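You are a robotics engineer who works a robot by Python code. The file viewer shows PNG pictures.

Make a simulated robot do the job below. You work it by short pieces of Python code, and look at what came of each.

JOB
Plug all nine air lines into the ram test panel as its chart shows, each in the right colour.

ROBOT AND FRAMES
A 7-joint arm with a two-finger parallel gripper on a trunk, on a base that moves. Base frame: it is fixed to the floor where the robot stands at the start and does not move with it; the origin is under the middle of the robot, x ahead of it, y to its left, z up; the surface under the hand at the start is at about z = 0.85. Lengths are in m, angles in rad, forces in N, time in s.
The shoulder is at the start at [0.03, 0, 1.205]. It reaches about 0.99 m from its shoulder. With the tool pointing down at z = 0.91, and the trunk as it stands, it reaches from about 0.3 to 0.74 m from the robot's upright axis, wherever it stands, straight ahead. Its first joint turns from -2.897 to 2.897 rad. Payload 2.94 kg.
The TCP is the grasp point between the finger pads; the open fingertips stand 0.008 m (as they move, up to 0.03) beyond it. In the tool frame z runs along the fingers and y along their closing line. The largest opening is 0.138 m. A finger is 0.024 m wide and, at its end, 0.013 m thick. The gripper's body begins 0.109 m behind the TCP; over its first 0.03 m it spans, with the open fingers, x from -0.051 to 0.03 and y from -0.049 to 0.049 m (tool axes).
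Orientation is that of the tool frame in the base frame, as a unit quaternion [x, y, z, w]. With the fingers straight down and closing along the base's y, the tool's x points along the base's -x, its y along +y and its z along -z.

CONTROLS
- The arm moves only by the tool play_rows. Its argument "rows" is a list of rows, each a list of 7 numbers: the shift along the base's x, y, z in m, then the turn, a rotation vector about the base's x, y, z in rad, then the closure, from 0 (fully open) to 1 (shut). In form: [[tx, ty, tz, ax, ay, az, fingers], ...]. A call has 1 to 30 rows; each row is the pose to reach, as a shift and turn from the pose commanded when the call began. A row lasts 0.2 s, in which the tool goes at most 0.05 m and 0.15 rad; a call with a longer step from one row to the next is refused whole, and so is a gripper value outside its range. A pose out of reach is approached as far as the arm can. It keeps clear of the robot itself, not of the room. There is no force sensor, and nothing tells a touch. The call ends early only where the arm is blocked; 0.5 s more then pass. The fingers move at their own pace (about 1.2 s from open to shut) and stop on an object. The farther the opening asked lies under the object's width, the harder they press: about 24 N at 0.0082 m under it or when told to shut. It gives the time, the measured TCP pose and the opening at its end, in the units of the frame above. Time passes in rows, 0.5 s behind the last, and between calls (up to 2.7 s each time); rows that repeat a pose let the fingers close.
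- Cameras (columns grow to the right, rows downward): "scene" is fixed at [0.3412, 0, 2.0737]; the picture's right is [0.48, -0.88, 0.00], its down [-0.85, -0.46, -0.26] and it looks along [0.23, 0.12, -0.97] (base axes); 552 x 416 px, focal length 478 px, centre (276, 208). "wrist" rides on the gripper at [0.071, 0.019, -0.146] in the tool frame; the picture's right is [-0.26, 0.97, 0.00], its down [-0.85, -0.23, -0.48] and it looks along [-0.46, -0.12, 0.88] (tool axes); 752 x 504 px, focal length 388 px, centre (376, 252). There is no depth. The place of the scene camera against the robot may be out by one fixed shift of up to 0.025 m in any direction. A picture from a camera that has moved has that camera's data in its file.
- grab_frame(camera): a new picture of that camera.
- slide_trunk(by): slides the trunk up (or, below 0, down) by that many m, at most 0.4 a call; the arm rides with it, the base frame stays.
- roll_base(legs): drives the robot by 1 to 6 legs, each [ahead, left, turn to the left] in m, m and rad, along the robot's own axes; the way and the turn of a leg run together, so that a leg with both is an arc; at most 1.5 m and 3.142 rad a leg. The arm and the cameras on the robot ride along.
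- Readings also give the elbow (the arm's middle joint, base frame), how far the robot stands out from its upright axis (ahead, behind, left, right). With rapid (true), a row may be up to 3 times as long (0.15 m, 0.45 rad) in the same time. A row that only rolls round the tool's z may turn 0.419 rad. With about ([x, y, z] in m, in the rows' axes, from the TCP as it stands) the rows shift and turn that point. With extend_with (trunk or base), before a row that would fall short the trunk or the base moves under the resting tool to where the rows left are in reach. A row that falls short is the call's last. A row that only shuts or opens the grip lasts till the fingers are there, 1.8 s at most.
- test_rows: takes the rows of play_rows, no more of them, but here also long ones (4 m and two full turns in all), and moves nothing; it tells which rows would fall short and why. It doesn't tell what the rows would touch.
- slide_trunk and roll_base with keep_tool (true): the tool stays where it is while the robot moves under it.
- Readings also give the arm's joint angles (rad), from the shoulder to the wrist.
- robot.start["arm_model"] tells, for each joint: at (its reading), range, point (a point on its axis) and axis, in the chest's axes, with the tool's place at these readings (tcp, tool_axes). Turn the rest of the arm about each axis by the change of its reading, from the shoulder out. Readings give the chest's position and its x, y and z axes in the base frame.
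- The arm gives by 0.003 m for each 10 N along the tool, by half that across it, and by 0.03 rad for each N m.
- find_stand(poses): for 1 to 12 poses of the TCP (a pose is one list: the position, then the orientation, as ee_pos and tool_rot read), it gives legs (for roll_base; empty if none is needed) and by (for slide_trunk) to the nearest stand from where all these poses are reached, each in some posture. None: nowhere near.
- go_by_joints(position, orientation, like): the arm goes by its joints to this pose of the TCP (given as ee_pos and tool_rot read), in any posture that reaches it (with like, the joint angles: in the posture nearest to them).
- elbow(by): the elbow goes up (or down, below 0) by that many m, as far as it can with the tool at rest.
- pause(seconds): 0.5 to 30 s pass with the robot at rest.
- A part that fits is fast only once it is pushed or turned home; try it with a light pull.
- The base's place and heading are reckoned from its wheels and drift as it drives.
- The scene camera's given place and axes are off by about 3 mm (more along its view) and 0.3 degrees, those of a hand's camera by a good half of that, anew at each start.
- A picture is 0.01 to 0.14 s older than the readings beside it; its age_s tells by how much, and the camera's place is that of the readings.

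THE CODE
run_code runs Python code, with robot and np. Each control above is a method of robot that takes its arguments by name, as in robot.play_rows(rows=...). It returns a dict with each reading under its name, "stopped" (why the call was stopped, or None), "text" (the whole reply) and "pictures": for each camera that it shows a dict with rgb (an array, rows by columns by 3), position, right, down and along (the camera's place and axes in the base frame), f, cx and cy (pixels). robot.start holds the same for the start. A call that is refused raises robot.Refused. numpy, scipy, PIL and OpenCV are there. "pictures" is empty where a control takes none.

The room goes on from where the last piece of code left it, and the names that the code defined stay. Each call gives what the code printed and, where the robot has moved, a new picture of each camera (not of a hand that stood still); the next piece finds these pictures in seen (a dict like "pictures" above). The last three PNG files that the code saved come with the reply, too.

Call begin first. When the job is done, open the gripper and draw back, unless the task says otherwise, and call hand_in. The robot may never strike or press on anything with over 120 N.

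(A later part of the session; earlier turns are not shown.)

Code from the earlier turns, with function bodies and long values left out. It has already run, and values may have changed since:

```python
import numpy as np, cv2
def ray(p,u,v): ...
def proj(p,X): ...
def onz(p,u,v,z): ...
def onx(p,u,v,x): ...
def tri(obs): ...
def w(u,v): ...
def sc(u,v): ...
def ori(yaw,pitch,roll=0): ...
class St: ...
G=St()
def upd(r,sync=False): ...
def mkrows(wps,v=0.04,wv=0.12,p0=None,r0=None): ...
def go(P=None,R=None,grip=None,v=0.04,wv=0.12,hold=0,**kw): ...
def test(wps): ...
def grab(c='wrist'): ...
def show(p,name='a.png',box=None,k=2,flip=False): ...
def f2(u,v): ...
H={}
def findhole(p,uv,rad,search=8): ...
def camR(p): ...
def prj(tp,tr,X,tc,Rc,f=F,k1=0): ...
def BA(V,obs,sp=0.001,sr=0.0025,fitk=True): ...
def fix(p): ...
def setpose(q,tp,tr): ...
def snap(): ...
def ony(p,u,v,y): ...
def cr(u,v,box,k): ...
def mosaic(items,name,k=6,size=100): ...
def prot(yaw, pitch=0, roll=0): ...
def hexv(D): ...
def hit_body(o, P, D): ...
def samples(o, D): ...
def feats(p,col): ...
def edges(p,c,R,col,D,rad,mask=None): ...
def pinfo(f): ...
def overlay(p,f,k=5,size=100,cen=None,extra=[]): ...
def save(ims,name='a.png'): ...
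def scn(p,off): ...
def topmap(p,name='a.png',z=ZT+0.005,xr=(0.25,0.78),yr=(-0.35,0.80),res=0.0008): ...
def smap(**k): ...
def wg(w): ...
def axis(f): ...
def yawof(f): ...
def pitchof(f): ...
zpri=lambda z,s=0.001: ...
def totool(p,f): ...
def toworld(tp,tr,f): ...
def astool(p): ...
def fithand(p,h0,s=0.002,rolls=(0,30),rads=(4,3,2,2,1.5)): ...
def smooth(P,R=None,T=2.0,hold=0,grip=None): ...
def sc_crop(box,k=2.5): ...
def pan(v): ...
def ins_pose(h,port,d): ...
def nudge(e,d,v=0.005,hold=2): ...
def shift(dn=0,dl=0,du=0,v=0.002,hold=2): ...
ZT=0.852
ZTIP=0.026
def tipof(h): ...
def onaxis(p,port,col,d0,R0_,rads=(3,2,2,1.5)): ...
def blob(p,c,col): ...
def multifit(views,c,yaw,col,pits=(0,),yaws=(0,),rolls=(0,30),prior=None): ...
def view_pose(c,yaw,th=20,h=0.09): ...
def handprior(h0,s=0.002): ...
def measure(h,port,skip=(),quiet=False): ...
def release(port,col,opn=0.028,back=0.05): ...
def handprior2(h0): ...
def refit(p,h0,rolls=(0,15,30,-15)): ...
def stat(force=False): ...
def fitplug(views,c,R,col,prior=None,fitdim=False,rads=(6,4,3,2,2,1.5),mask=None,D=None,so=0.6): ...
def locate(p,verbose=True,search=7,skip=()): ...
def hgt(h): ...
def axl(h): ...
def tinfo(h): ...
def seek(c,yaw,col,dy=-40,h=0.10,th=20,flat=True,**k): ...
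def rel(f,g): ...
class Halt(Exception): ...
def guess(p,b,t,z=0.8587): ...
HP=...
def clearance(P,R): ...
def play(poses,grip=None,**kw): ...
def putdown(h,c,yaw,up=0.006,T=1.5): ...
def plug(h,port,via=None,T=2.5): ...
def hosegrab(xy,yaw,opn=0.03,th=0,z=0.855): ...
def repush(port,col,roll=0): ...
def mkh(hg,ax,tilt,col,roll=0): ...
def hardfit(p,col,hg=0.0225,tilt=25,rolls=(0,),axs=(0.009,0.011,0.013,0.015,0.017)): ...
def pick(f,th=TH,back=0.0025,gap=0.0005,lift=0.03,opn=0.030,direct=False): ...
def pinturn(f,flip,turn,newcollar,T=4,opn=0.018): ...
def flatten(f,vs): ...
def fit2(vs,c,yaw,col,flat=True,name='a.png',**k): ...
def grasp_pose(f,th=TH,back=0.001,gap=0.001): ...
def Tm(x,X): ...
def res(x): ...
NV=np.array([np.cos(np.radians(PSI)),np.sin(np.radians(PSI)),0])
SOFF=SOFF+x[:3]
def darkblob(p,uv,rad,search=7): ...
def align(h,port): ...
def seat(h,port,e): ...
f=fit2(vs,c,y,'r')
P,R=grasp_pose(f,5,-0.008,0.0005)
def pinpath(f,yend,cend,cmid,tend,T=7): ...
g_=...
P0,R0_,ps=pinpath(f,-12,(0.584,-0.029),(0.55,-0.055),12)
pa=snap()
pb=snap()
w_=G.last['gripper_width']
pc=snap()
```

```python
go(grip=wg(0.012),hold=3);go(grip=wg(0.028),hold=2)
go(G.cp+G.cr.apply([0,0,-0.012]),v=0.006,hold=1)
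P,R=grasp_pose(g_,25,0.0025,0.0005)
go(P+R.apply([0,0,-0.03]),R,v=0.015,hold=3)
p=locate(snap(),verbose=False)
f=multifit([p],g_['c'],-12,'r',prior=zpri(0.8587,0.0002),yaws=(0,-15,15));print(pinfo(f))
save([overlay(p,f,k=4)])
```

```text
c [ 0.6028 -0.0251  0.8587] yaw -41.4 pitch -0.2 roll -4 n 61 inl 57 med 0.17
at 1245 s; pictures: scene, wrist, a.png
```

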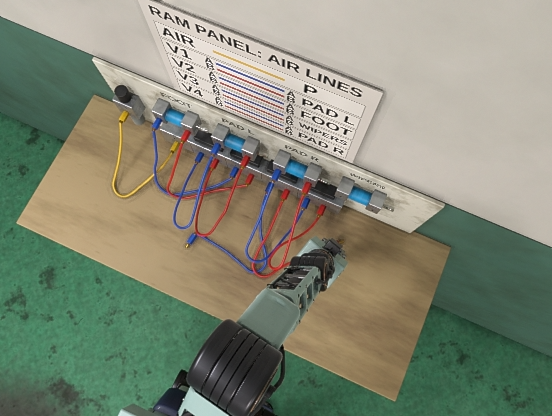

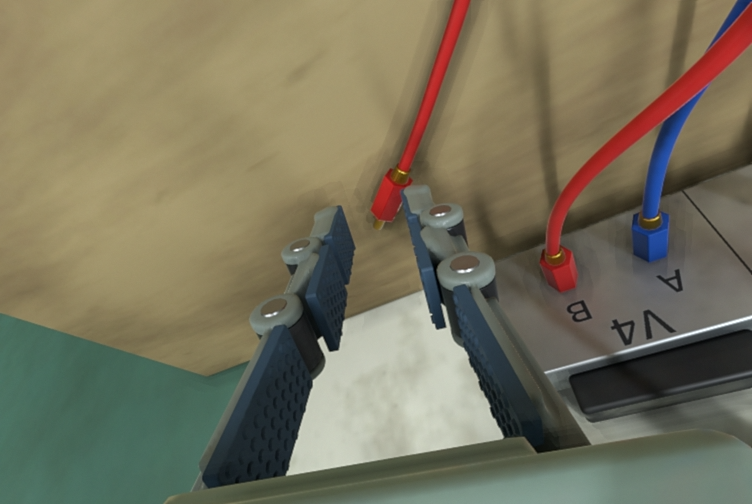

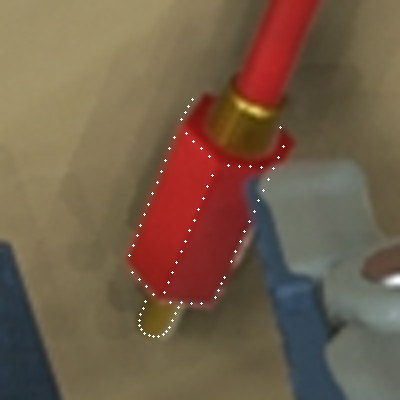

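```python
s=scn(grab('scene'),SOFF)
for uv,z in (((277,268),0.92),((285,260),0.91),((272,260),0.94),((282,240),0.98),((293,222),1.01)): print(uv,onz(s,*uv,z))
for yy in (-41,-30,-22):
    P,R=grasp_pose(dict(f,R=prot(yy,0,0)),25,0.0025,0.0005);Q=R.apply(HP)+P
    print(yy);print(Q[[6,7,14,15,18,19]].round(3))
sc_crop((230,150,400,310),5)
```

```text
(277, 268) [0.4725 0.0681 0.92  ]
(285, 260) [0.5001 0.061  0.91  ]
(272, 260) [0.481  0.0862 0.94  ]
(282, 240) [0.5274 0.0851 0.98  ]
(293, 222) [0.5704 0.0806 1.01  ]
-41
[[0.57  0.068 0.967]
 [0.551 0.085 1.023]
 [0.519 0.098 1.016]
 [0.531 0.088 0.984]
 [0.495 0.119 1.001]
 [0.506 0.109 0.968]]
-30
[[0.553 0.06  0.967]
 [0.531 0.073 1.023]
 [0.497 0.08  1.016]
 [0.51  0.072 0.984]
 [0.469 0.096 1.001]
 [0.482 0.088 0.968]]
-22
[[0.542 0.052 0.967]
 [0.518 0.062 1.023]
 [0.484 0.064 1.016]
 [0.498 0.058 0.984]
 [0.453 0.076 1.001]
 [0.468 0.071 0.968]]
at 1245 s; pictures: none, as the robot has not moved
```

```python
P,R=grasp_pose(dict(f,R=prot(-26,0,0)),25,0.0025,0.0005)
go(P+R.apply([0,0,-0.02]),R,grip=wg(0.032),v=0.012,hold=3)
p=locate(snap(),verbose=False)
f=multifit([p],f['c'],-41,'r',prior=zpri(0.8587,0.0002));print(pinfo(f))
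P,R=grasp_pose(dict(f,R=prot(-26,0,0)),25,0.0025,0.0005)
corr=np.clip(G.cp-p['tp'],-0.002,0.002)*[0.6,0.6,0.3]
go(P+corr,R,v=0.006,hold=2);p1=locate(snap(),verbose=False);print('dz',(G.pos-G.cp)[2])
g=multifit([p1],f['c'],-41,'r',prior=zpri(0.8587,0.0002));h0=totool(p1,g);print(tinfo(h0))
save([overlay(p,f,k=4),overlay(p1,g,k=4)])
```

```text
c [ 0.6043 -0.0244  0.8588] yaw -42.4 pitch -0.9 roll -1 n 73 inl 70 med 0.25
dz 0.00026684934901510804
c [-2.1  0.1 25.8] h 21.4 ax 12.6 tilt 25.9 side -16.7 inl 71/74
at 1247 s; pictures: scene, wrist, a.png
```

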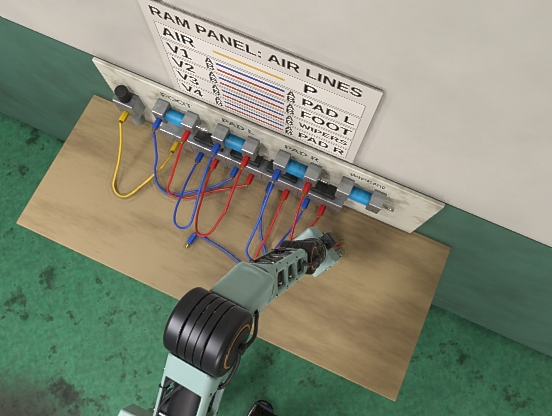

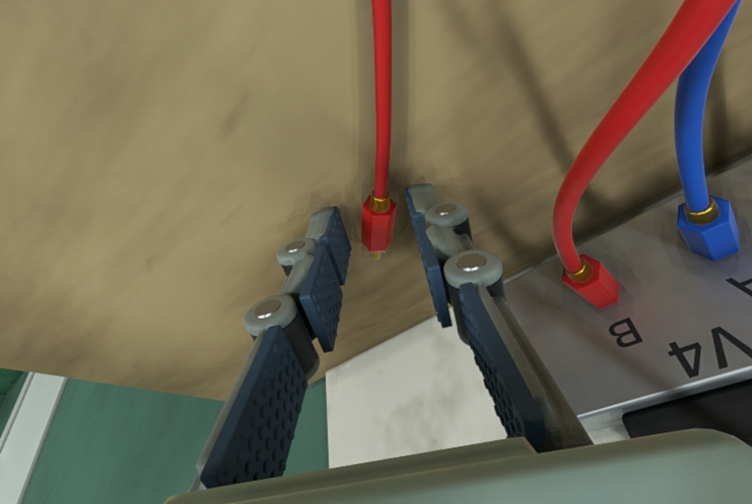

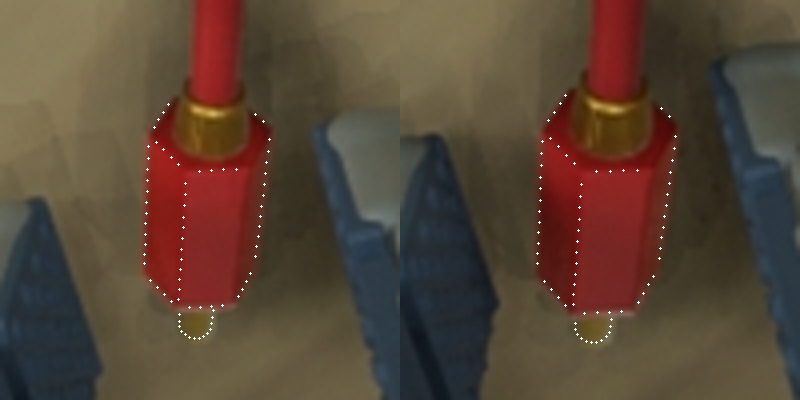

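```python
go(grip=1.0,hold=2);p2=snap()
h00=mkh(0.0214,0.0126,25.5,'r',0)
h1=refit(p2,h00);print('shut',tinfo(h1),'w',G.last['gripper_width'])
go(G.cp+[0,0,0.012],v=0.008,hold=1);p3=snap();hh=refit(p3,h1,rolls=(0,));print('lift',tinfo(hh),'w',G.last['gripper_width'])
save([overlay(h1['q'],h1,k=4),overlay(hh['q'],hh,k=4)])
```

```text
shut c [-2.3 -0.6 24.4] h 21.0 ax 12.6 tilt 25.4 side -2.7 inl 43/58 w 0.0161
lift c [-2.1 -0.3 24.9] h 21.6 ax 12.4 tilt 25.0 side -3.1 inl 45/55 w 0.015
at 1249 s; pictures: scene, wrist, a.png
```

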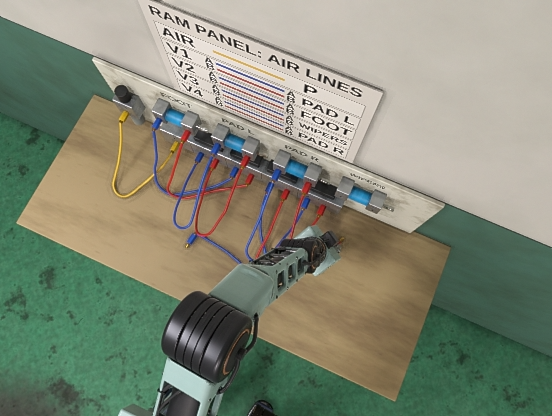

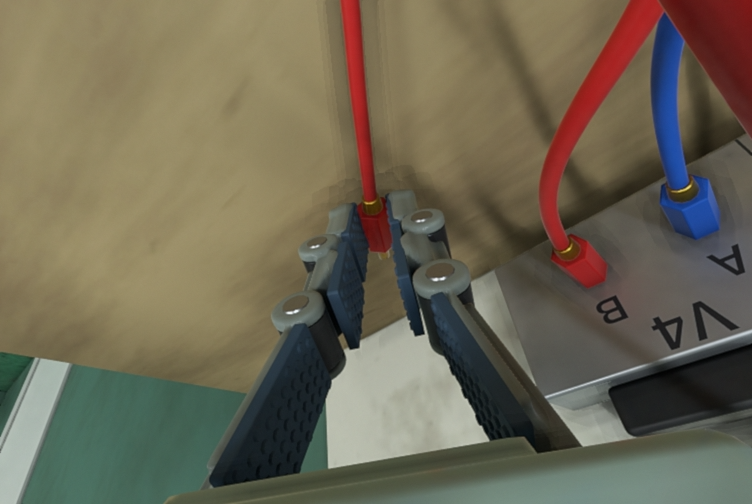

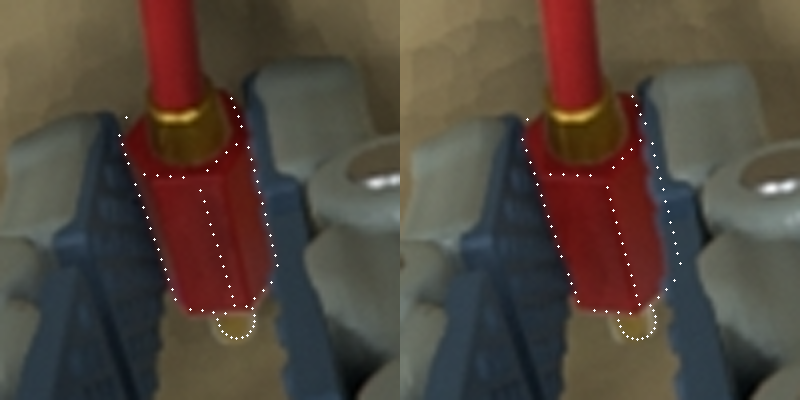

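```python
smooth([0.595,-0.075,0.91],ori(-12,25),T=2)
smooth([0.585,-0.095,0.99],ori(-5,25),T=2.5,hold=2)
p3=snap();hh=refit(p3,hh);print('lift',tinfo(hh),'w',G.last['gripper_width'])
save([overlay(hh['q'],hh,k=4)])
print(ins_pose(hh,'WB',-0.06))
```

```text
lift c [-2.3 -0.6 24.6] h 20.9 ax 13.1 tilt 26.8 side -3.1 inl 43/58 w 0.015
(array([ 0.579 , -0.0707,  1.0476]), Rotation.from_matrix(array([[-0.8849, -0.1286,  0.4478],
                            [-0.1148,  0.9917,  0.0581],
                            [-0.4515,  0.    , -0.8923]])))
at 1255 s; pictures: scene, wrist, a.png
```

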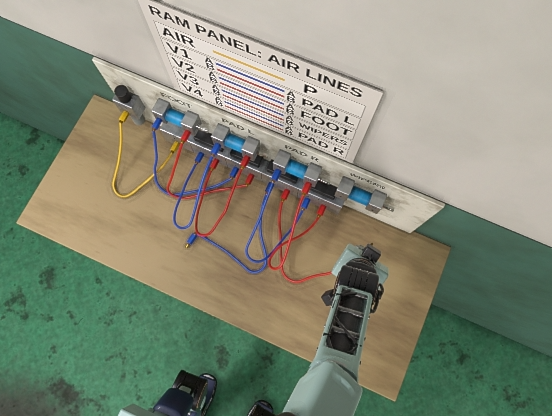

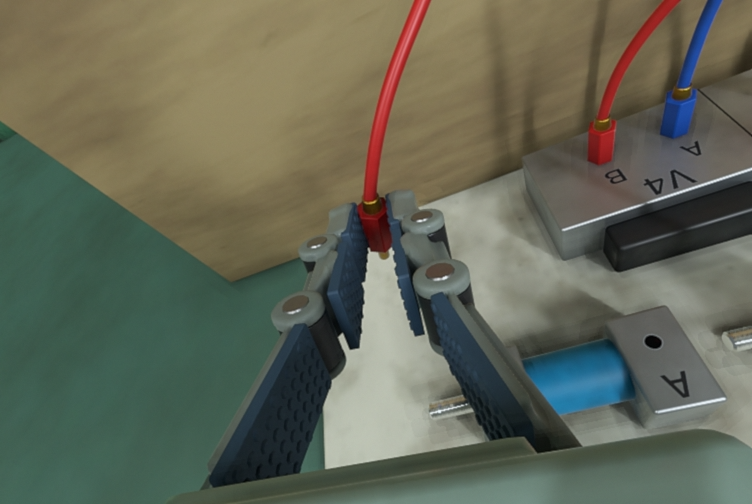

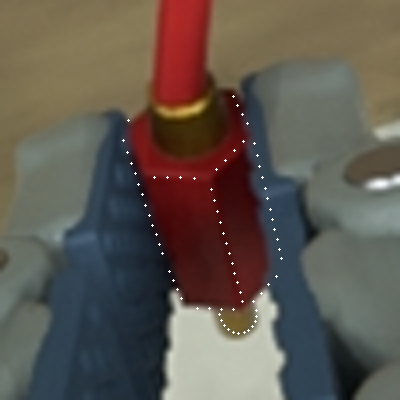

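```python
hs=[hardfit(p3,'r',hg=hg_,tilt=t_,rolls=(0,15,30,45),axs=(0.011,0.013,0.015)) for hg_,t_ in ((0.0212,25),(0.0212,27))]
for h_ in hs+[hh]: print(tinfo(h_),(tipof(h_)*1000).round(1))
save([overlay(h_['q'],h_,k=5) for h_ in hs+[hh]])
```

```text
c [-1.5 -0.2 24.1] h 21.1 ax 11.6 tilt 25.2 side -2.9 inl 44/51 [-25.7  -1.6  35.5]
c [-2.6 -0.3 25.1] h 21.2 ax 13.8 tilt 27.1 side -3.0 inl 47/51 [-26.4  -1.8  37.3]
c [-2.3 -0.6 24.6] h 20.9 ax 13.1 tilt 26.8 side -3.1 inl 43/58 [-26.1  -2.1  36.7]
at 1255 s; pictures: a.png
```

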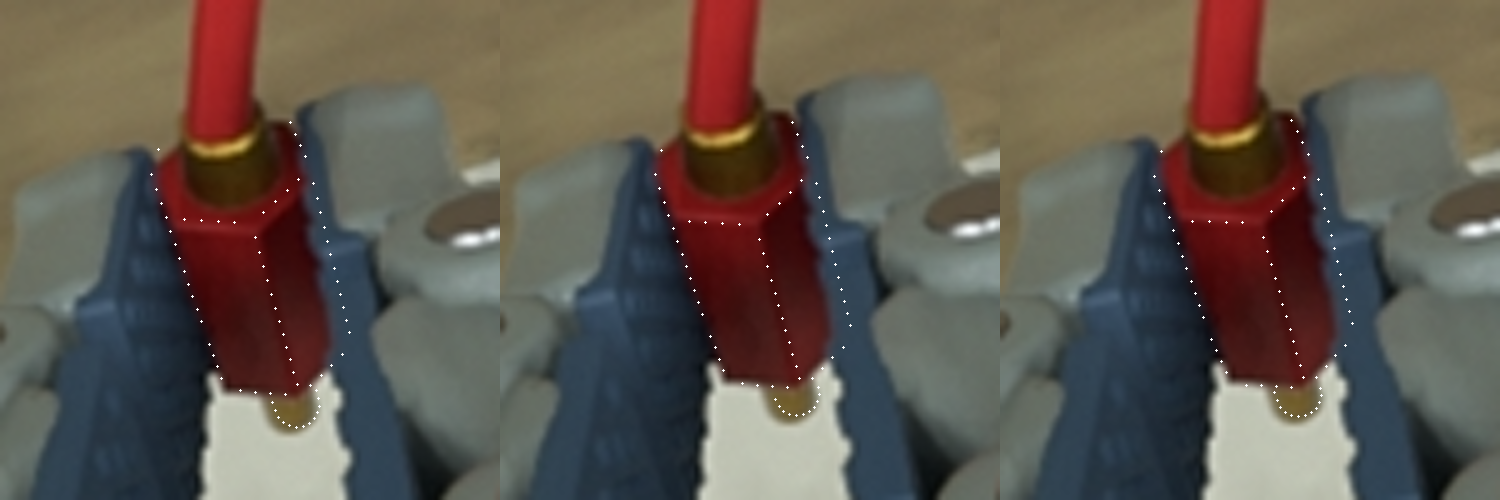

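```python
hh=plug(hh,'WB',T=2.5)
```

```text
WB: tip [-14.4   1.8   1. ] yaw -0.1 pitch 0.1 nh 1 lag [-0.5  0.2 -0.1]
refit c [-2.4 -0.3 24.5] h 20.8 ax 13.2 tilt 26.9 side -2.9 inl 46/55 w 0.015
hole shift mm [0.1 0.2 0.1]
  -> [-14.3   2.4   1.2]
WB: tip [-12.5   2.   -0.4] yaw -0.0 pitch 0.0 nh 1 lag [-0.7  0.2 -0.9]
hole shift mm [ 0.1 -0.   0.2]
  -> [-12.3   1.9  -0.2]
WB: tip [-3.4  0.2 -1.2] yaw 0.1 pitch 0.1 nh 1 lag [-0.4 -0.4 -0.8]
WB: tip [ 5.2  0.3 -1.1] yaw 0.2 pitch -0.5 nh 1 lag [ 3.  -0.2 -0.3]
WB: tip [ 6.6 -0.7 -0.8] yaw 0.0 pitch -1.4 nh 1 lag [10.2  0.5 -1. ]
WB: tip [10.7 -0.6 -0.9] yaw 0.0 pitch -1.7 nh 1 lag [10.8  1.1 -1.9]
WB: tip [11.  -0.6 -0.8] yaw 0.0 pitch -1.8 nh 1 lag [12.6  1.1 -2. ]
WB: tip [10.2 -0.9  0.1] yaw -0.0 pitch -0.7 nh 1 lag [ 1.8  1.  -1.7]
WB body centre from face -14.6 (flush = -13) inl 55 nh 1
at 1272 s; pictures: scene, wrist, a.png
```

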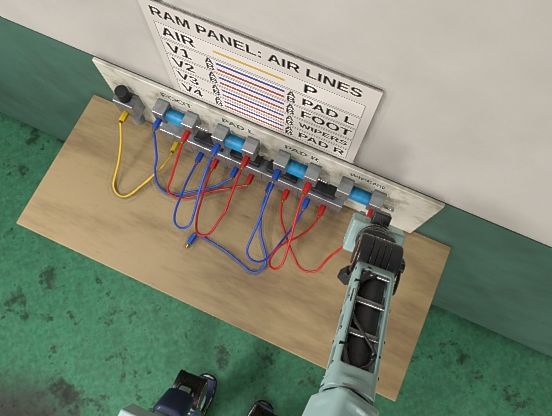

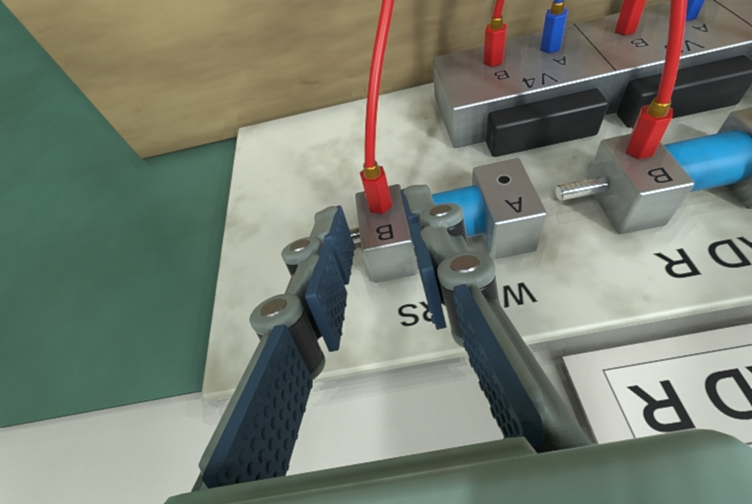

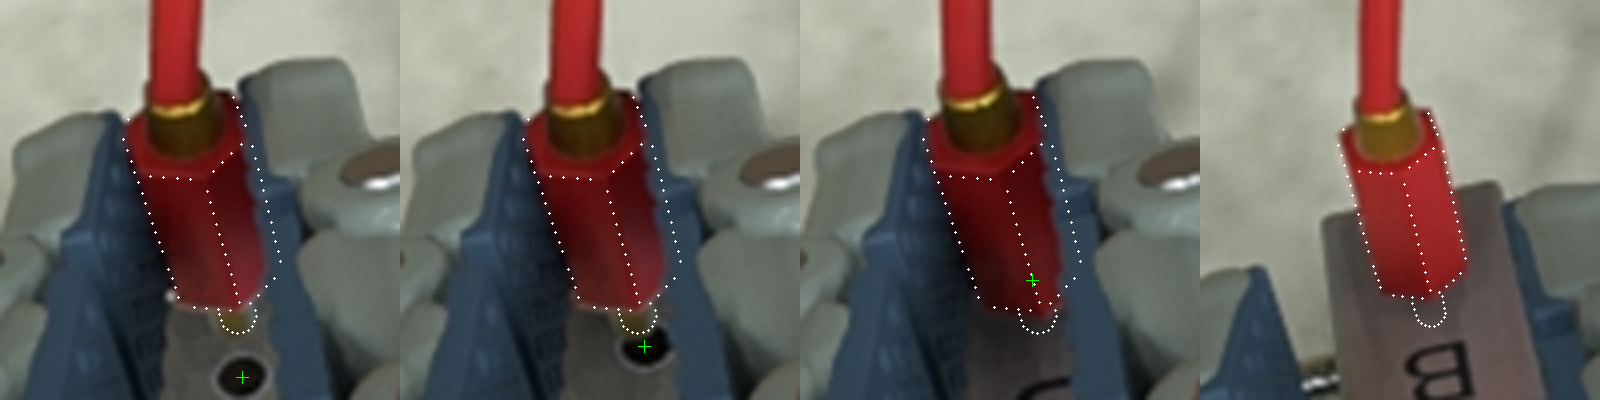

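```python
repush('WB','r')
```

```text
before -14.3 61
advance mm [ 0.47 -0.28 -0.11] 1
WB body centre from face -13.7 (flush = -13) inl 57 nh 1
at 1280 s; pictures: scene, wrist, a.png
```

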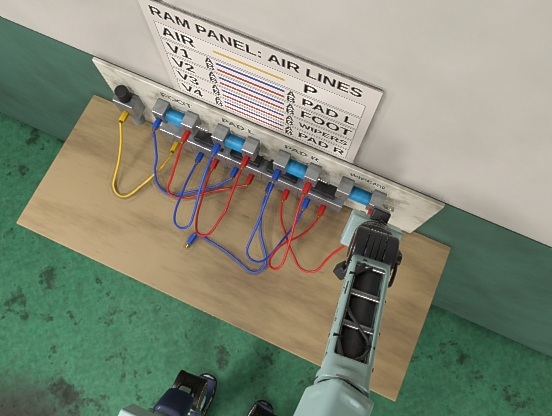

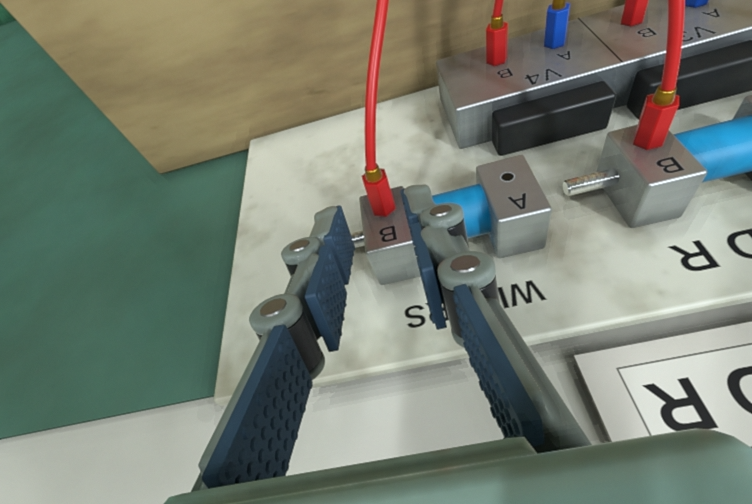

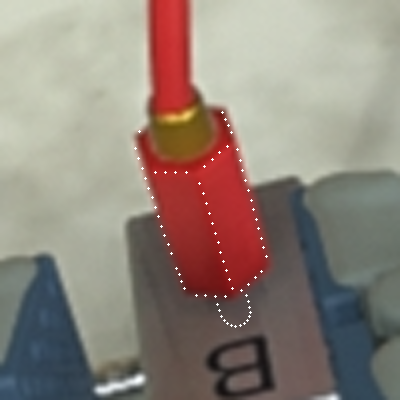

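```python
go([0.58,-0.07,1.15],ori(0,20))
go([0.42,0.10,1.15],ori(30,15))
go([0.40,0.25,1.08],ori(45,10),hold=3)
p=locate(snap(),verbose=False);show(p,'a.png',k=1.6)
```

```text
at 1285 s; pictures: scene, wrist, a.png
```

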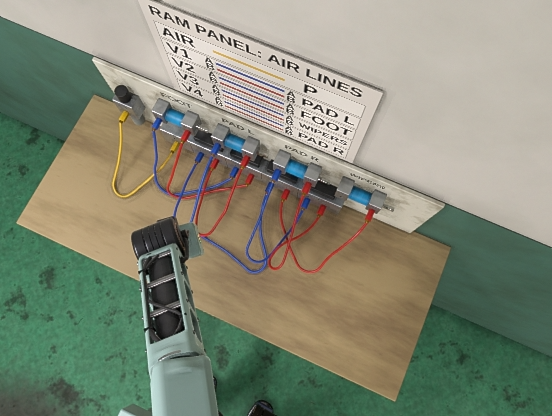

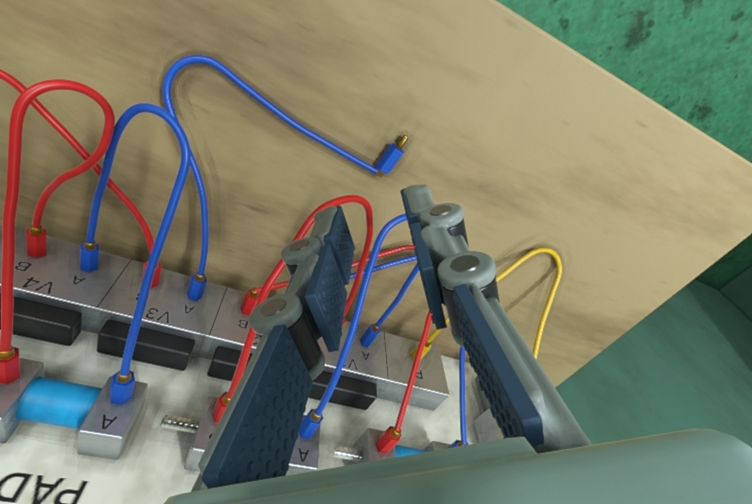

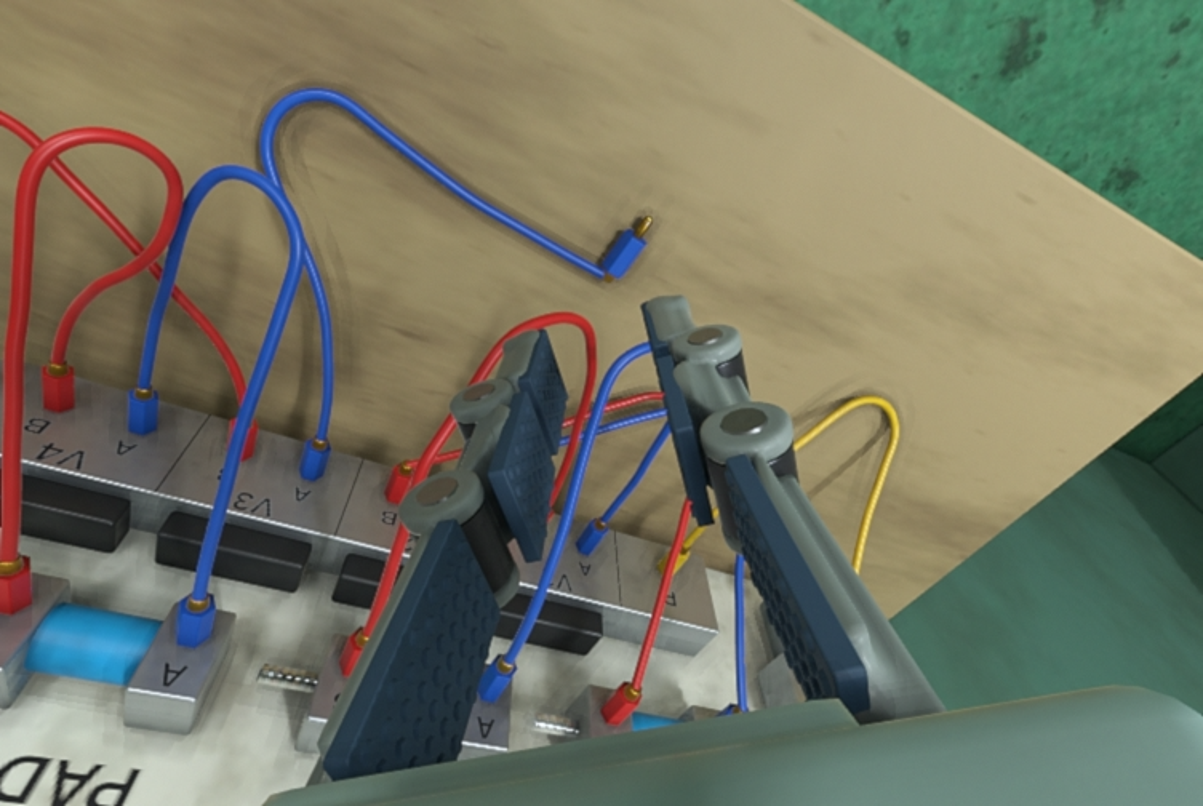

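```python
c,y=guess(p,(390,159),(405,136))
vs=[]
for y_,t_,h_ in ((60,15,0.13),(0,10,0.13)):
    P,R=view_pose(c,y_,t_,h_);print(P,clearance(P,R))
    go(P,R,hold=3);vs.append(locate(snap(),verbose=False))
f=fit2(vs,c,y,'b')
show(vs[0],'b.png',k=1.4);show(vs[1],'c.png',k=1.4)
```

```text
guess [0.4425 0.3038 0.8587] 179
[0.4603 0.3094 0.9887] (np.float64(0.17823558919102514), np.float64(0.22941029695236914))
[0.4671 0.2913 0.9887] (np.float64(0.18815391096472137), np.float64(0.23257605263621695))
c [0.4424 0.3029 0.8578] yaw 176.6 pitch 0.9 roll 0 n 161 inl 161 med 0.07 [-0.  0.  0. -0.] [0, 0] R 7.92
flat c [0.4415 0.3026 0.8587] yaw 176.3 pitch -0.1 roll -0 n 160 inl 152 med 0.21
at 1289 s; pictures: scene, wrist, a.png, b.png, c.png
```

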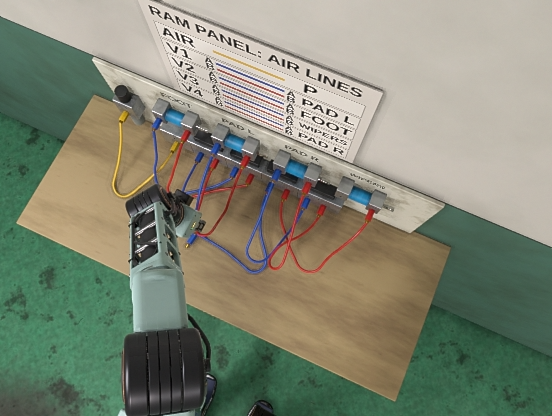

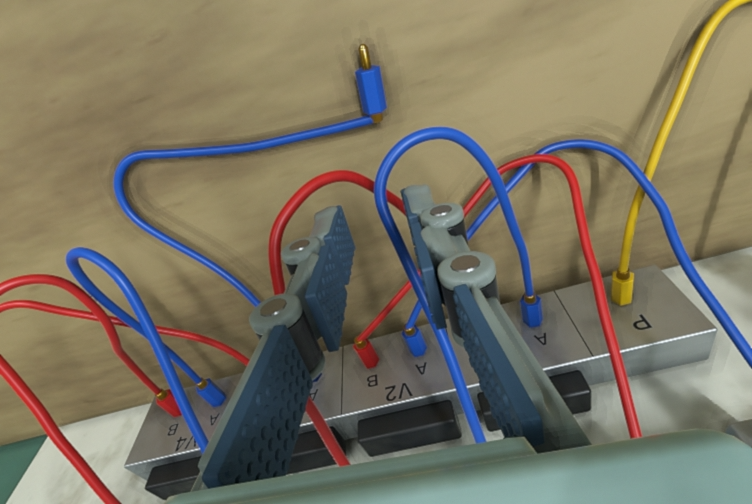

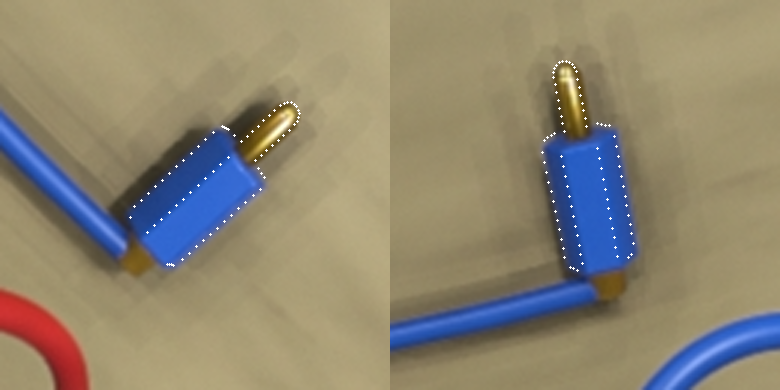

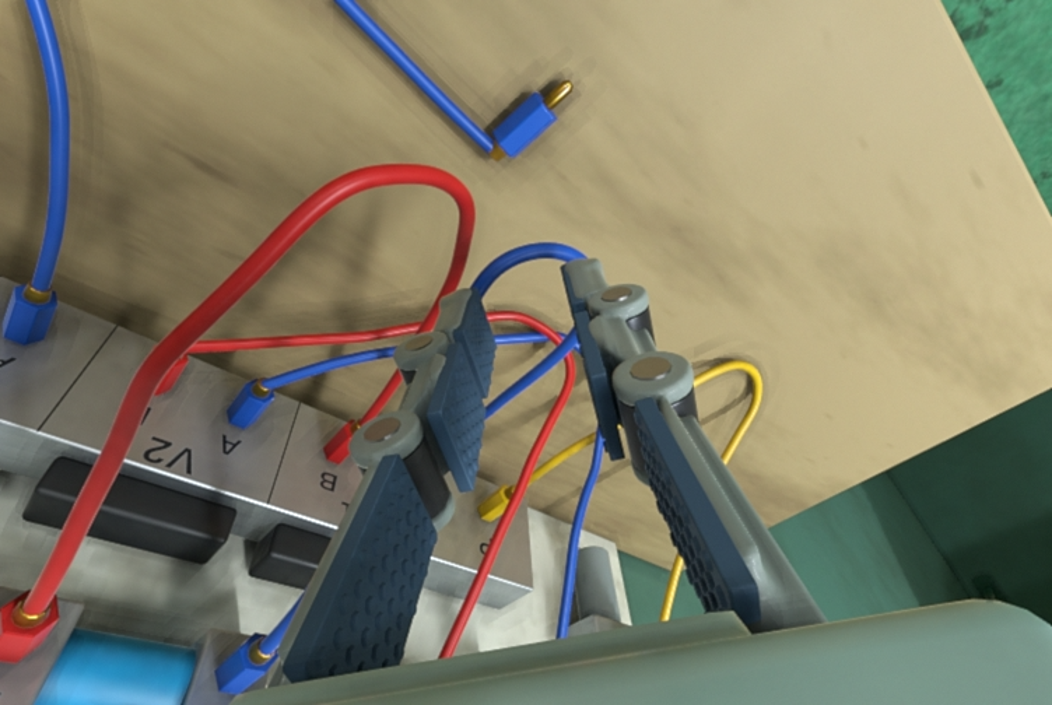

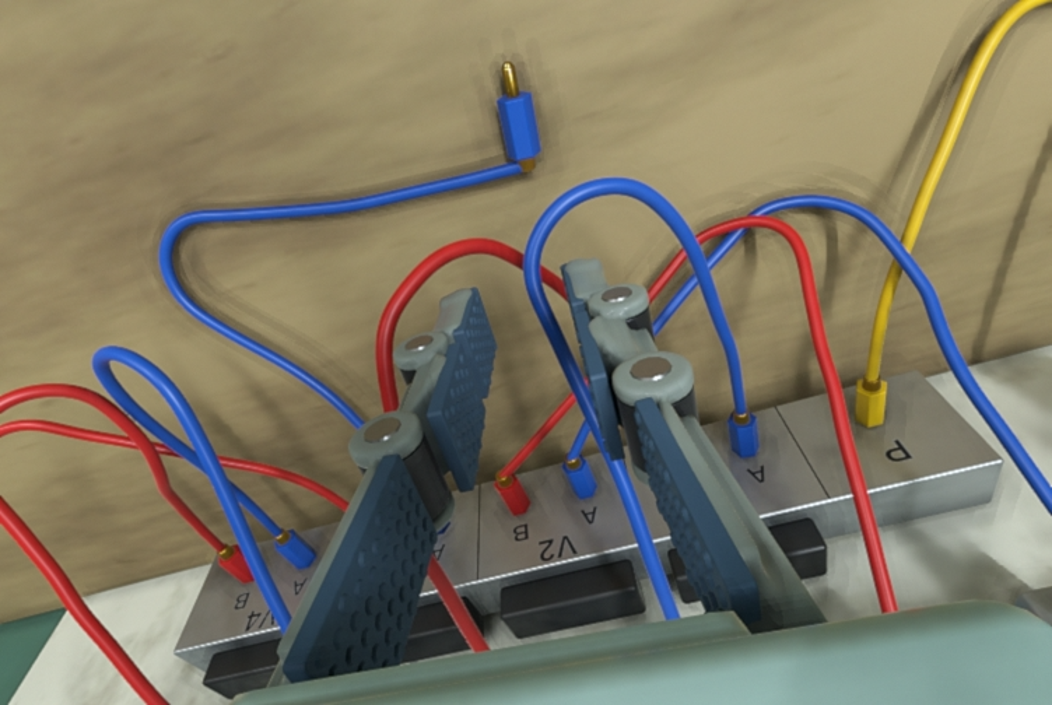

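```python
go([0.415,0.305,1.0],ori(0,0))
c,y=pinturn(f,True,-105,(0.385,0.288),T=6,opn=0.017)
P,R=view_pose(c,20,15,0.12);go([0.38,0.31,1.02],ori(-50,0));go(P,R,hold=3)
p=locate(snap(),verbose=False);show(p,'a.png',k=1.4)
```

```text
w 0.0061
at 1310 s; pictures: scene, wrist, b.png, a.png
```

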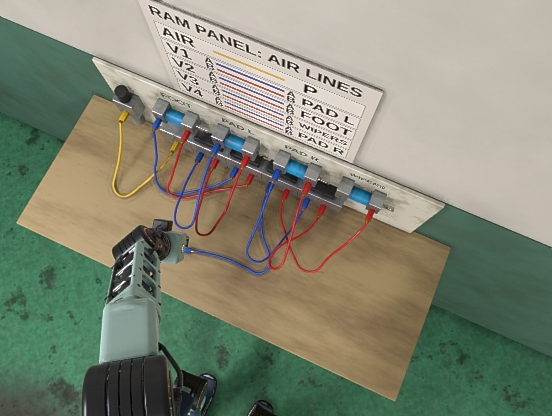

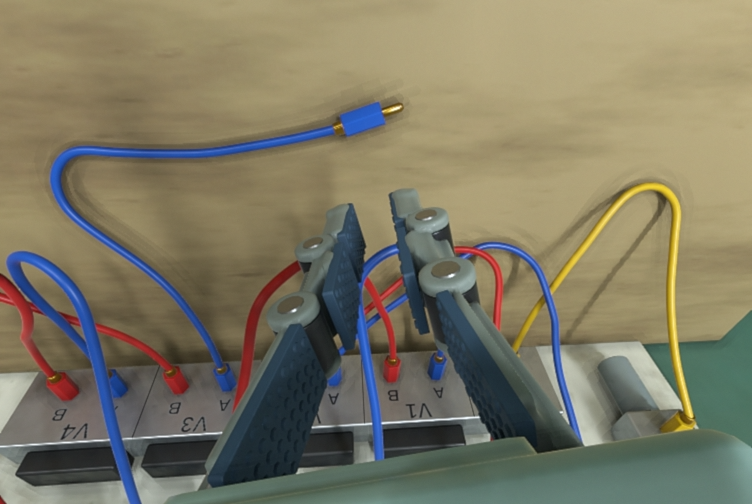

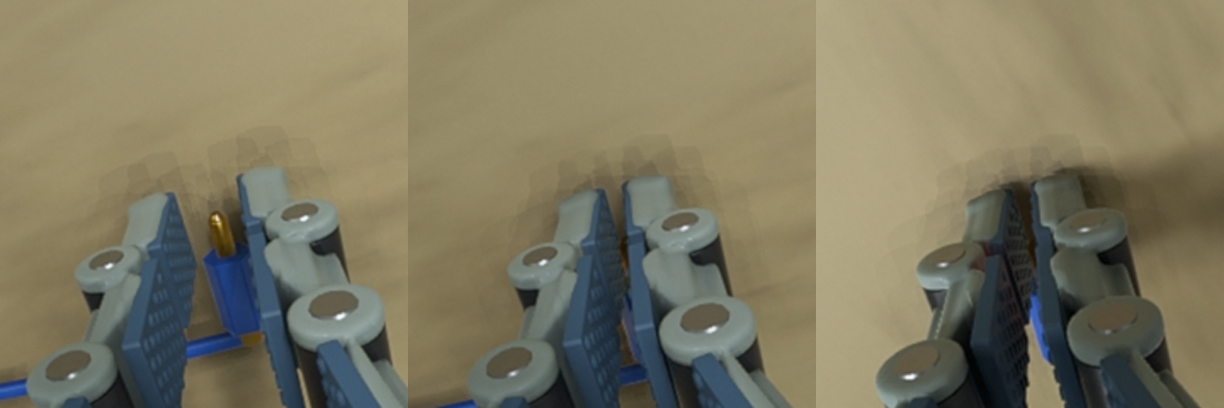

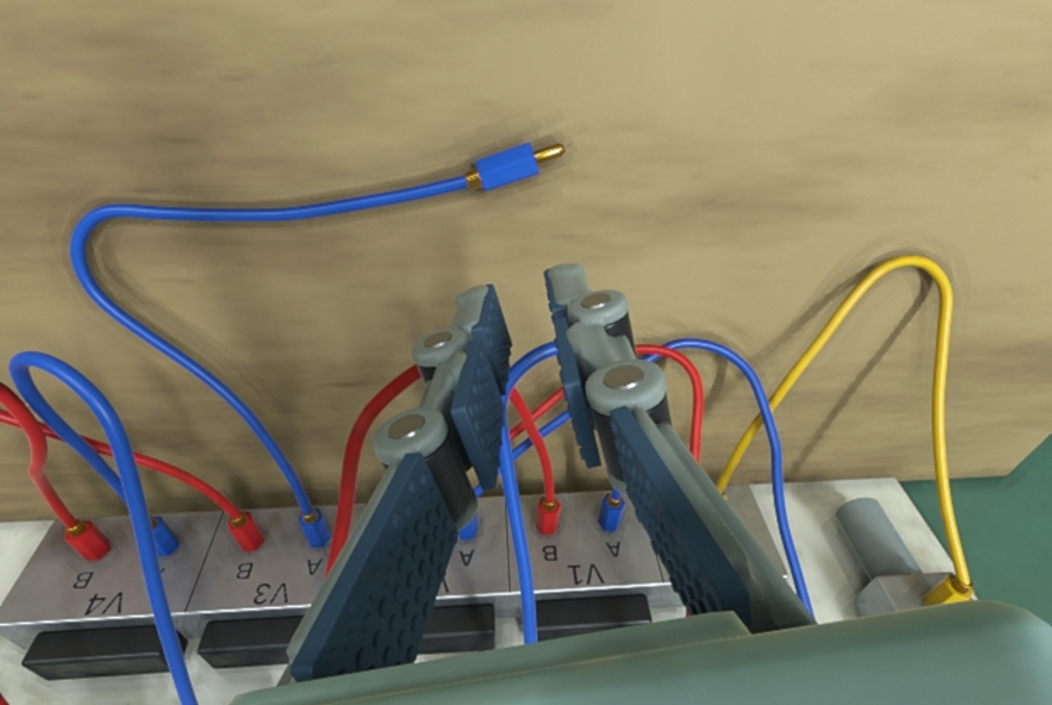

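```python
c,y=guess(p,(362,118),(402,106))
vs=[p]
P,R=view_pose(c,85,20,0.12);go(P,R,hold=3);vs.append(locate(snap(),verbose=False))
f=fit2(vs,c,y,'b');show(vs[1],'b.png',k=1.4)
# red hose near the V1B bend: points that are red in several views
def redmask(q):
    im=q['rgb'].astype(int);return (im[...,0]>im[...,1]+70)&(im[...,0]>im[...,2]+60)
s=scn(grab('scene'),SOFF)
g3=np.stack(np.meshgrid(np.arange(0.43,0.53,0.002),np.arange(0.22,0.34,0.002),np.arange(0.87,1.02,0.002)),-1).reshape(-1,3)
ok=np.ones(len(g3),bool)
for q in (v_old:=[G.__dict__.get('vsb')] and []) or [vs[1]]: pass
```

```text
guess [0.41   0.2992 0.8587] 111
c [0.4102 0.2995 0.8593] yaw 112.1 pitch -2.1 roll -2 n 154 inl 153 med 0.14 [ 0.   0.1  0.1 -0.1] [0, 0] R 7.46
flat c [0.4104 0.3003 0.8588] yaw 112.9 pitch -0.2 roll -1 n 155 inl 151 med 0.12
at 1312 s; pictures: scene, wrist, a.png, b.png
```

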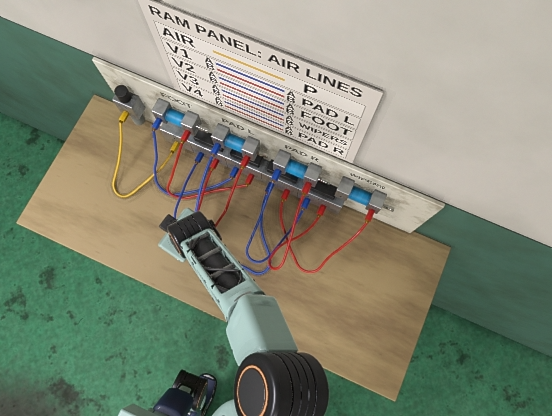

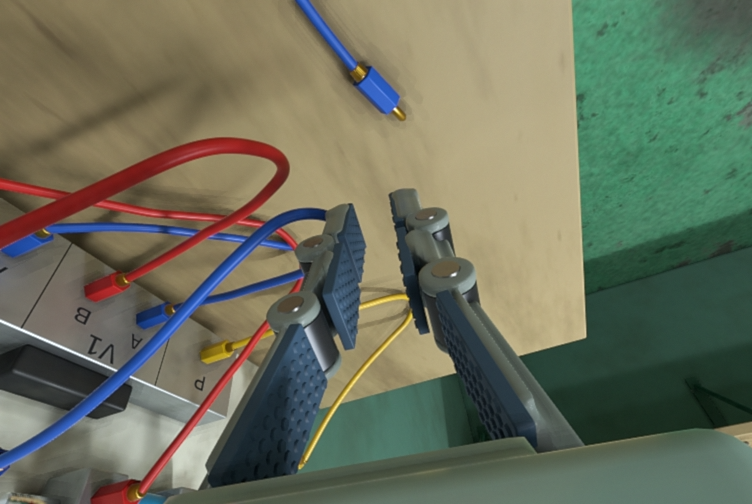

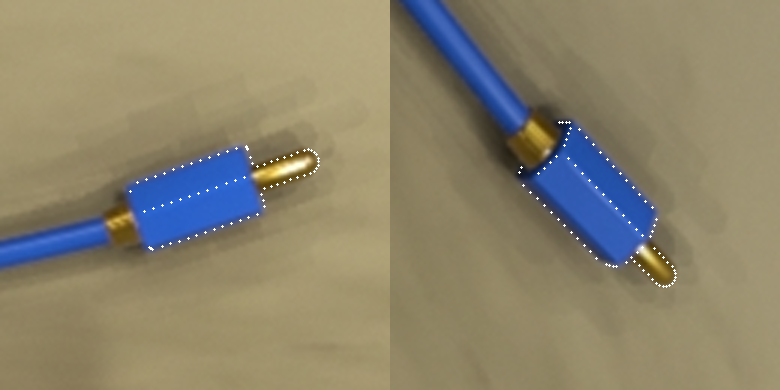

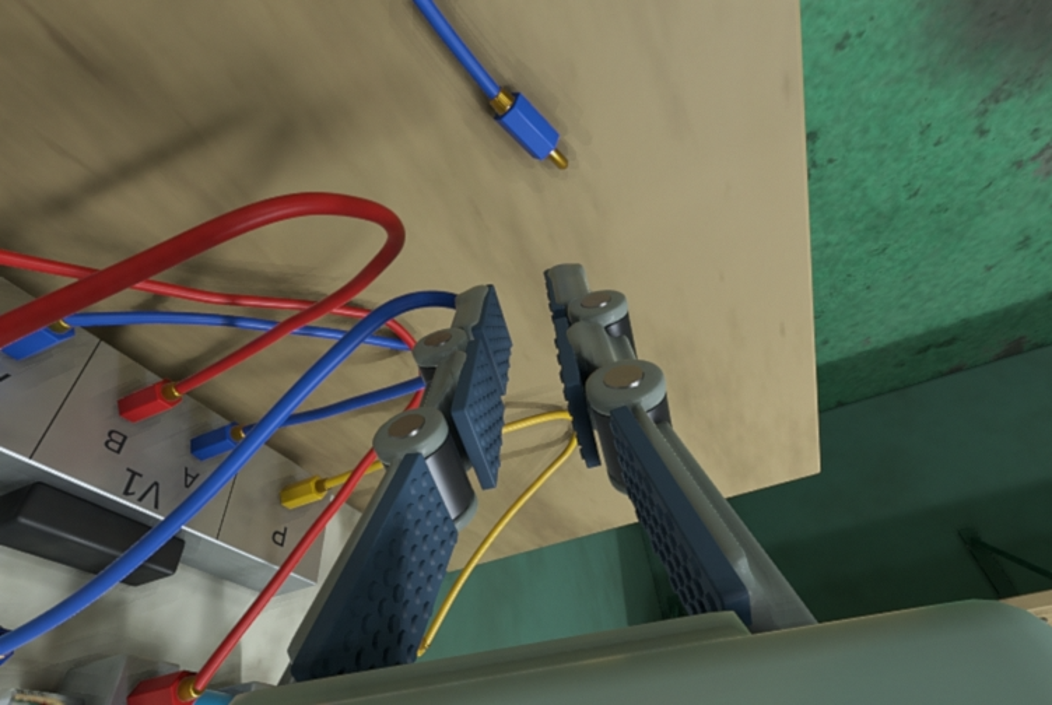

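```python
print(tri([(vs[1],288,165),(s,203,236)]))
for uv,z in (((288,165),0.92),((260,148),0.935),((220,144),0.95),((150,165),0.97)): print(uv,onz(vs[1],*uv,z))
for yy in (113,100):
    P,R=grasp_pose(dict(f,R=prot(yy,0,0)),25,0.0025,0.0005);Q=R.apply(HP)+P
    print(yy,P);print(Q[[0,4,24,26,12,13,16,17]].round(3))
```

```text
(array([0.4444, 0.2546, 0.9743]), [array([-16.2,  -4.2]), array([-2.3,  0.9])])
(288, 165) [0.4614 0.2904 0.92  ]
(260, 148) [0.4624 0.2688 0.935 ]
(220, 144) [0.4691 0.2536 0.95  ]
(150, 165) [0.4851 0.2424 0.97  ]
113 [0.4153 0.2888 0.8811]
[[0.464 0.299 0.997]
 [0.489 0.241 0.967]
 [0.463 0.278 0.978]
 [0.474 0.253 0.965]
 [0.465 0.167 1.016]
 [0.459 0.181 0.984]
 [0.478 0.137 1.001]
 [0.472 0.151 0.968]]
100 [0.4126 0.288  0.8811]
[[0.463 0.287 0.997]
 [0.474 0.224 0.967]
 [0.457 0.267 0.978]
 [0.462 0.24  0.965]
 [0.433 0.158 1.016]
 [0.431 0.173 0.984]
 [0.439 0.126 1.001]
 [0.436 0.141 0.968]]
at 1312 s; pictures: none, as the robot has not moved
```

```python
YY=98
P,R=grasp_pose(dict(f,R=prot(YY,0,0)),25,0.0025,0.0005)
go(P+[-0.015,0,0.07],R,grip=wg(0.032),v=0.025)
go(P+R.apply([0,0,-0.02]),R,v=0.015,hold=3)
p=locate(snap(),verbose=False)
f=multifit([p],f['c'],113,'b',prior=zpri(0.8587,0.0002));print(pinfo(f))
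if f['inl']<35: raise Halt('fit')
P,R=grasp_pose(dict(f,R=prot(YY,0,0)),25,0.0025,0.0005)
corr=np.clip(G.cp-p['tp'],-0.002,0.002)*[0.6,0.6,0.3]
go(P+corr,R,v=0.006,hold=2);p1=locate(snap(),verbose=False);print('dz',(G.pos-G.cp)[2])
g=multifit([p1],f['c'],113,'b',prior=zpri(0.8587,0.0002));h0=totool(p1,g);print(tinfo(h0))
save([overlay(p,f,k=4),overlay(p1,g,k=4)])
```

```text
c [0.4109 0.2997 0.8587] yaw 112.7 pitch -1.2 roll 0 n 73 inl 73 med 0.10
dz 0.0008996155488794066
c [-1.7  0.5 25.8] h 21.7 ax 12.7 tilt 26.5 side 14.3 inl 66/67
at 1316 s; pictures: scene, wrist, a.png
```

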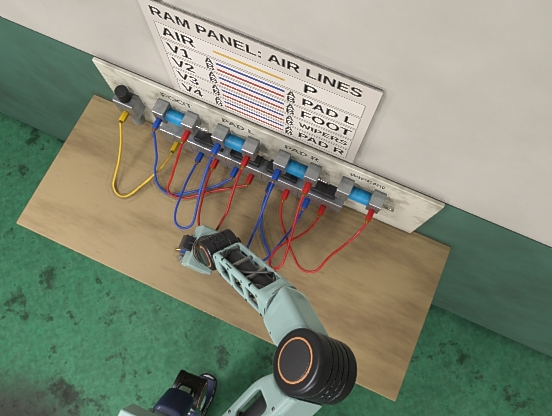

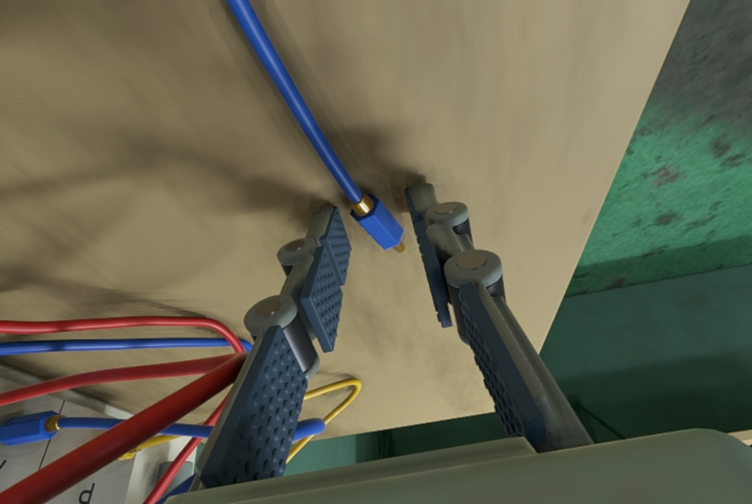

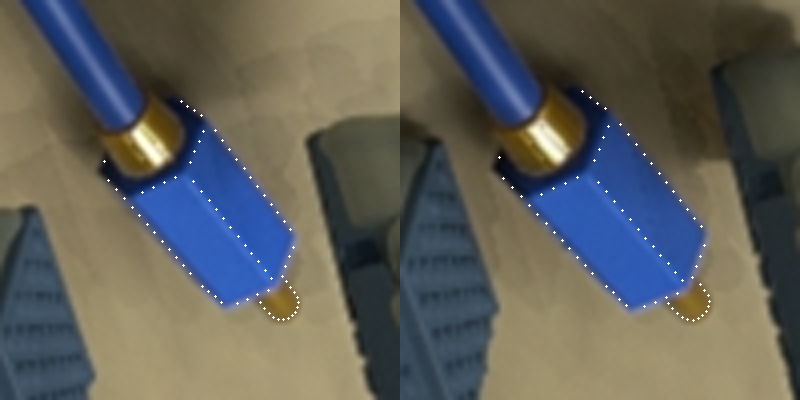

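```python
go(grip=1.0,hold=4);p2=snap()
h00=mkh(0.0217,0.0127,25.5,'b',0)
h1=refit(p2,h00);print('shut',tinfo(h1),'w',G.last['gripper_width'])
go(G.cp+[-0.01,0,0.02],v=0.008,hold=2);p3=snap();hh=refit(p3,h1,rolls=(0,));print('lift',tinfo(hh),'w',G.last['gripper_width'])
save([overlay(h1['q'],h1,k=4),overlay(hh['q'],hh,k=4)])
stat(True)
wp=[([0.41,0.28,0.98],ori(85,25)),([0.44,0.24,1.10],ori(50,25)),([0.46,0.14,1.14],ori(15,25)),([0.48,0.03,1.12],ori(4,25)),ins_pose(hh,'WA',-0.06)]
for P,R in wp: print(np.round(np.linalg.norm(np.array(P)-[0,0,0.025]-(H['V3A']-0.035*NV)),3))
test(wp)
```

```text
shut c [-1.8  1.5 25.7] h 22.5 ax 12.6 tilt 25.0 side 1.6 inl 28/36 w 0.016
lift c [-1.4  1.6 26.6] h 23.4 ax 12.9 tilt 25.7 side 1.0 inl 24/36 w 0.0152
pos [0.4038 0.2854 0.9012] err mm [ 1.8 -1.8  0.1] rot err 0.2 w 0.0152 q [0.501, 1.038, 0.96, 2.026, -0.867, 0.463, -0.712]
0.241
0.258
0.272
0.285
0.223
every row is in reach
at 1319 s; pictures: scene, wrist, a.png
```

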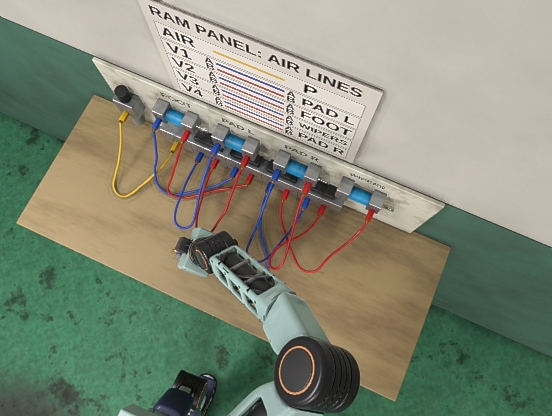

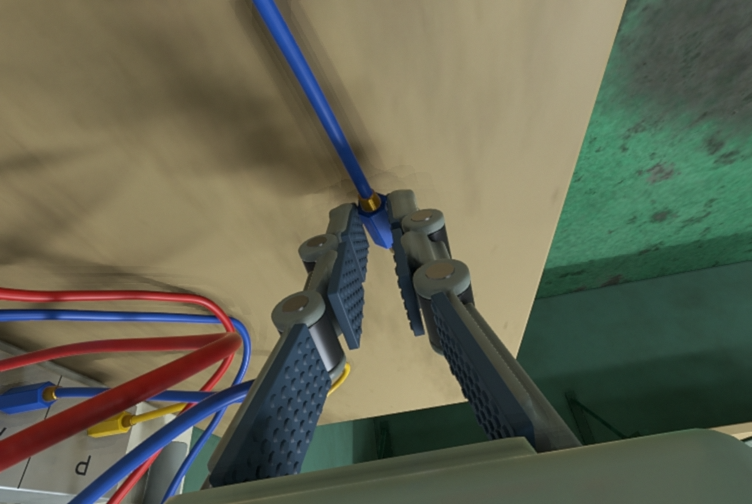

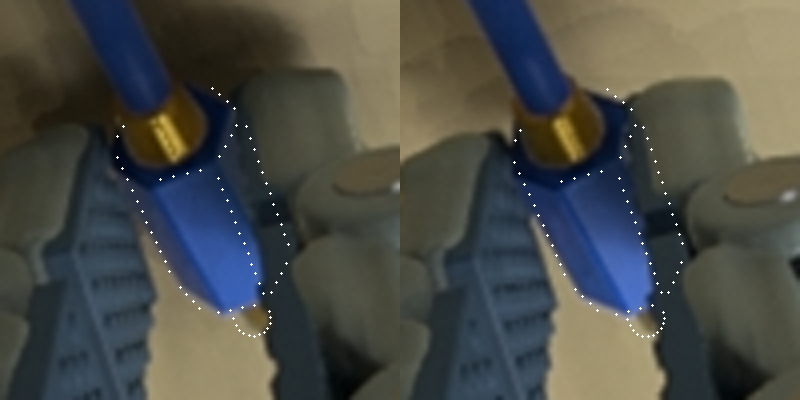

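```python
go(G.cp+[0.01,0,-0.018],v=0.008,hold=1);go(G.cp+[0,0,-0.002],v=0.004,hold=2)
go(grip=wg(0.024),hold=4)
p1=locate(snap(),verbose=False);g=multifit([p1],g['c'],103,'b',prior=zpri(0.8587,0.0002),yaws=(0,8,-8));h0=totool(p1,g);print(pinfo(g));print(tinfo(h0),(G.pos-G.cp)*1000)
save([overlay(p1,g,k=4)])
```

```text
c [0.4102 0.3019 0.8587] yaw 110.3 pitch -1.3 roll 1 n 63 inl 63 med 0.07
c [-4.2  0.  27.3] h 22.2 ax 15.4 tilt 25.9 side 12.2 inl 63/63 [-0.2767  0.8084  0.6996]
at 1322 s; pictures: scene, wrist, a.png
```

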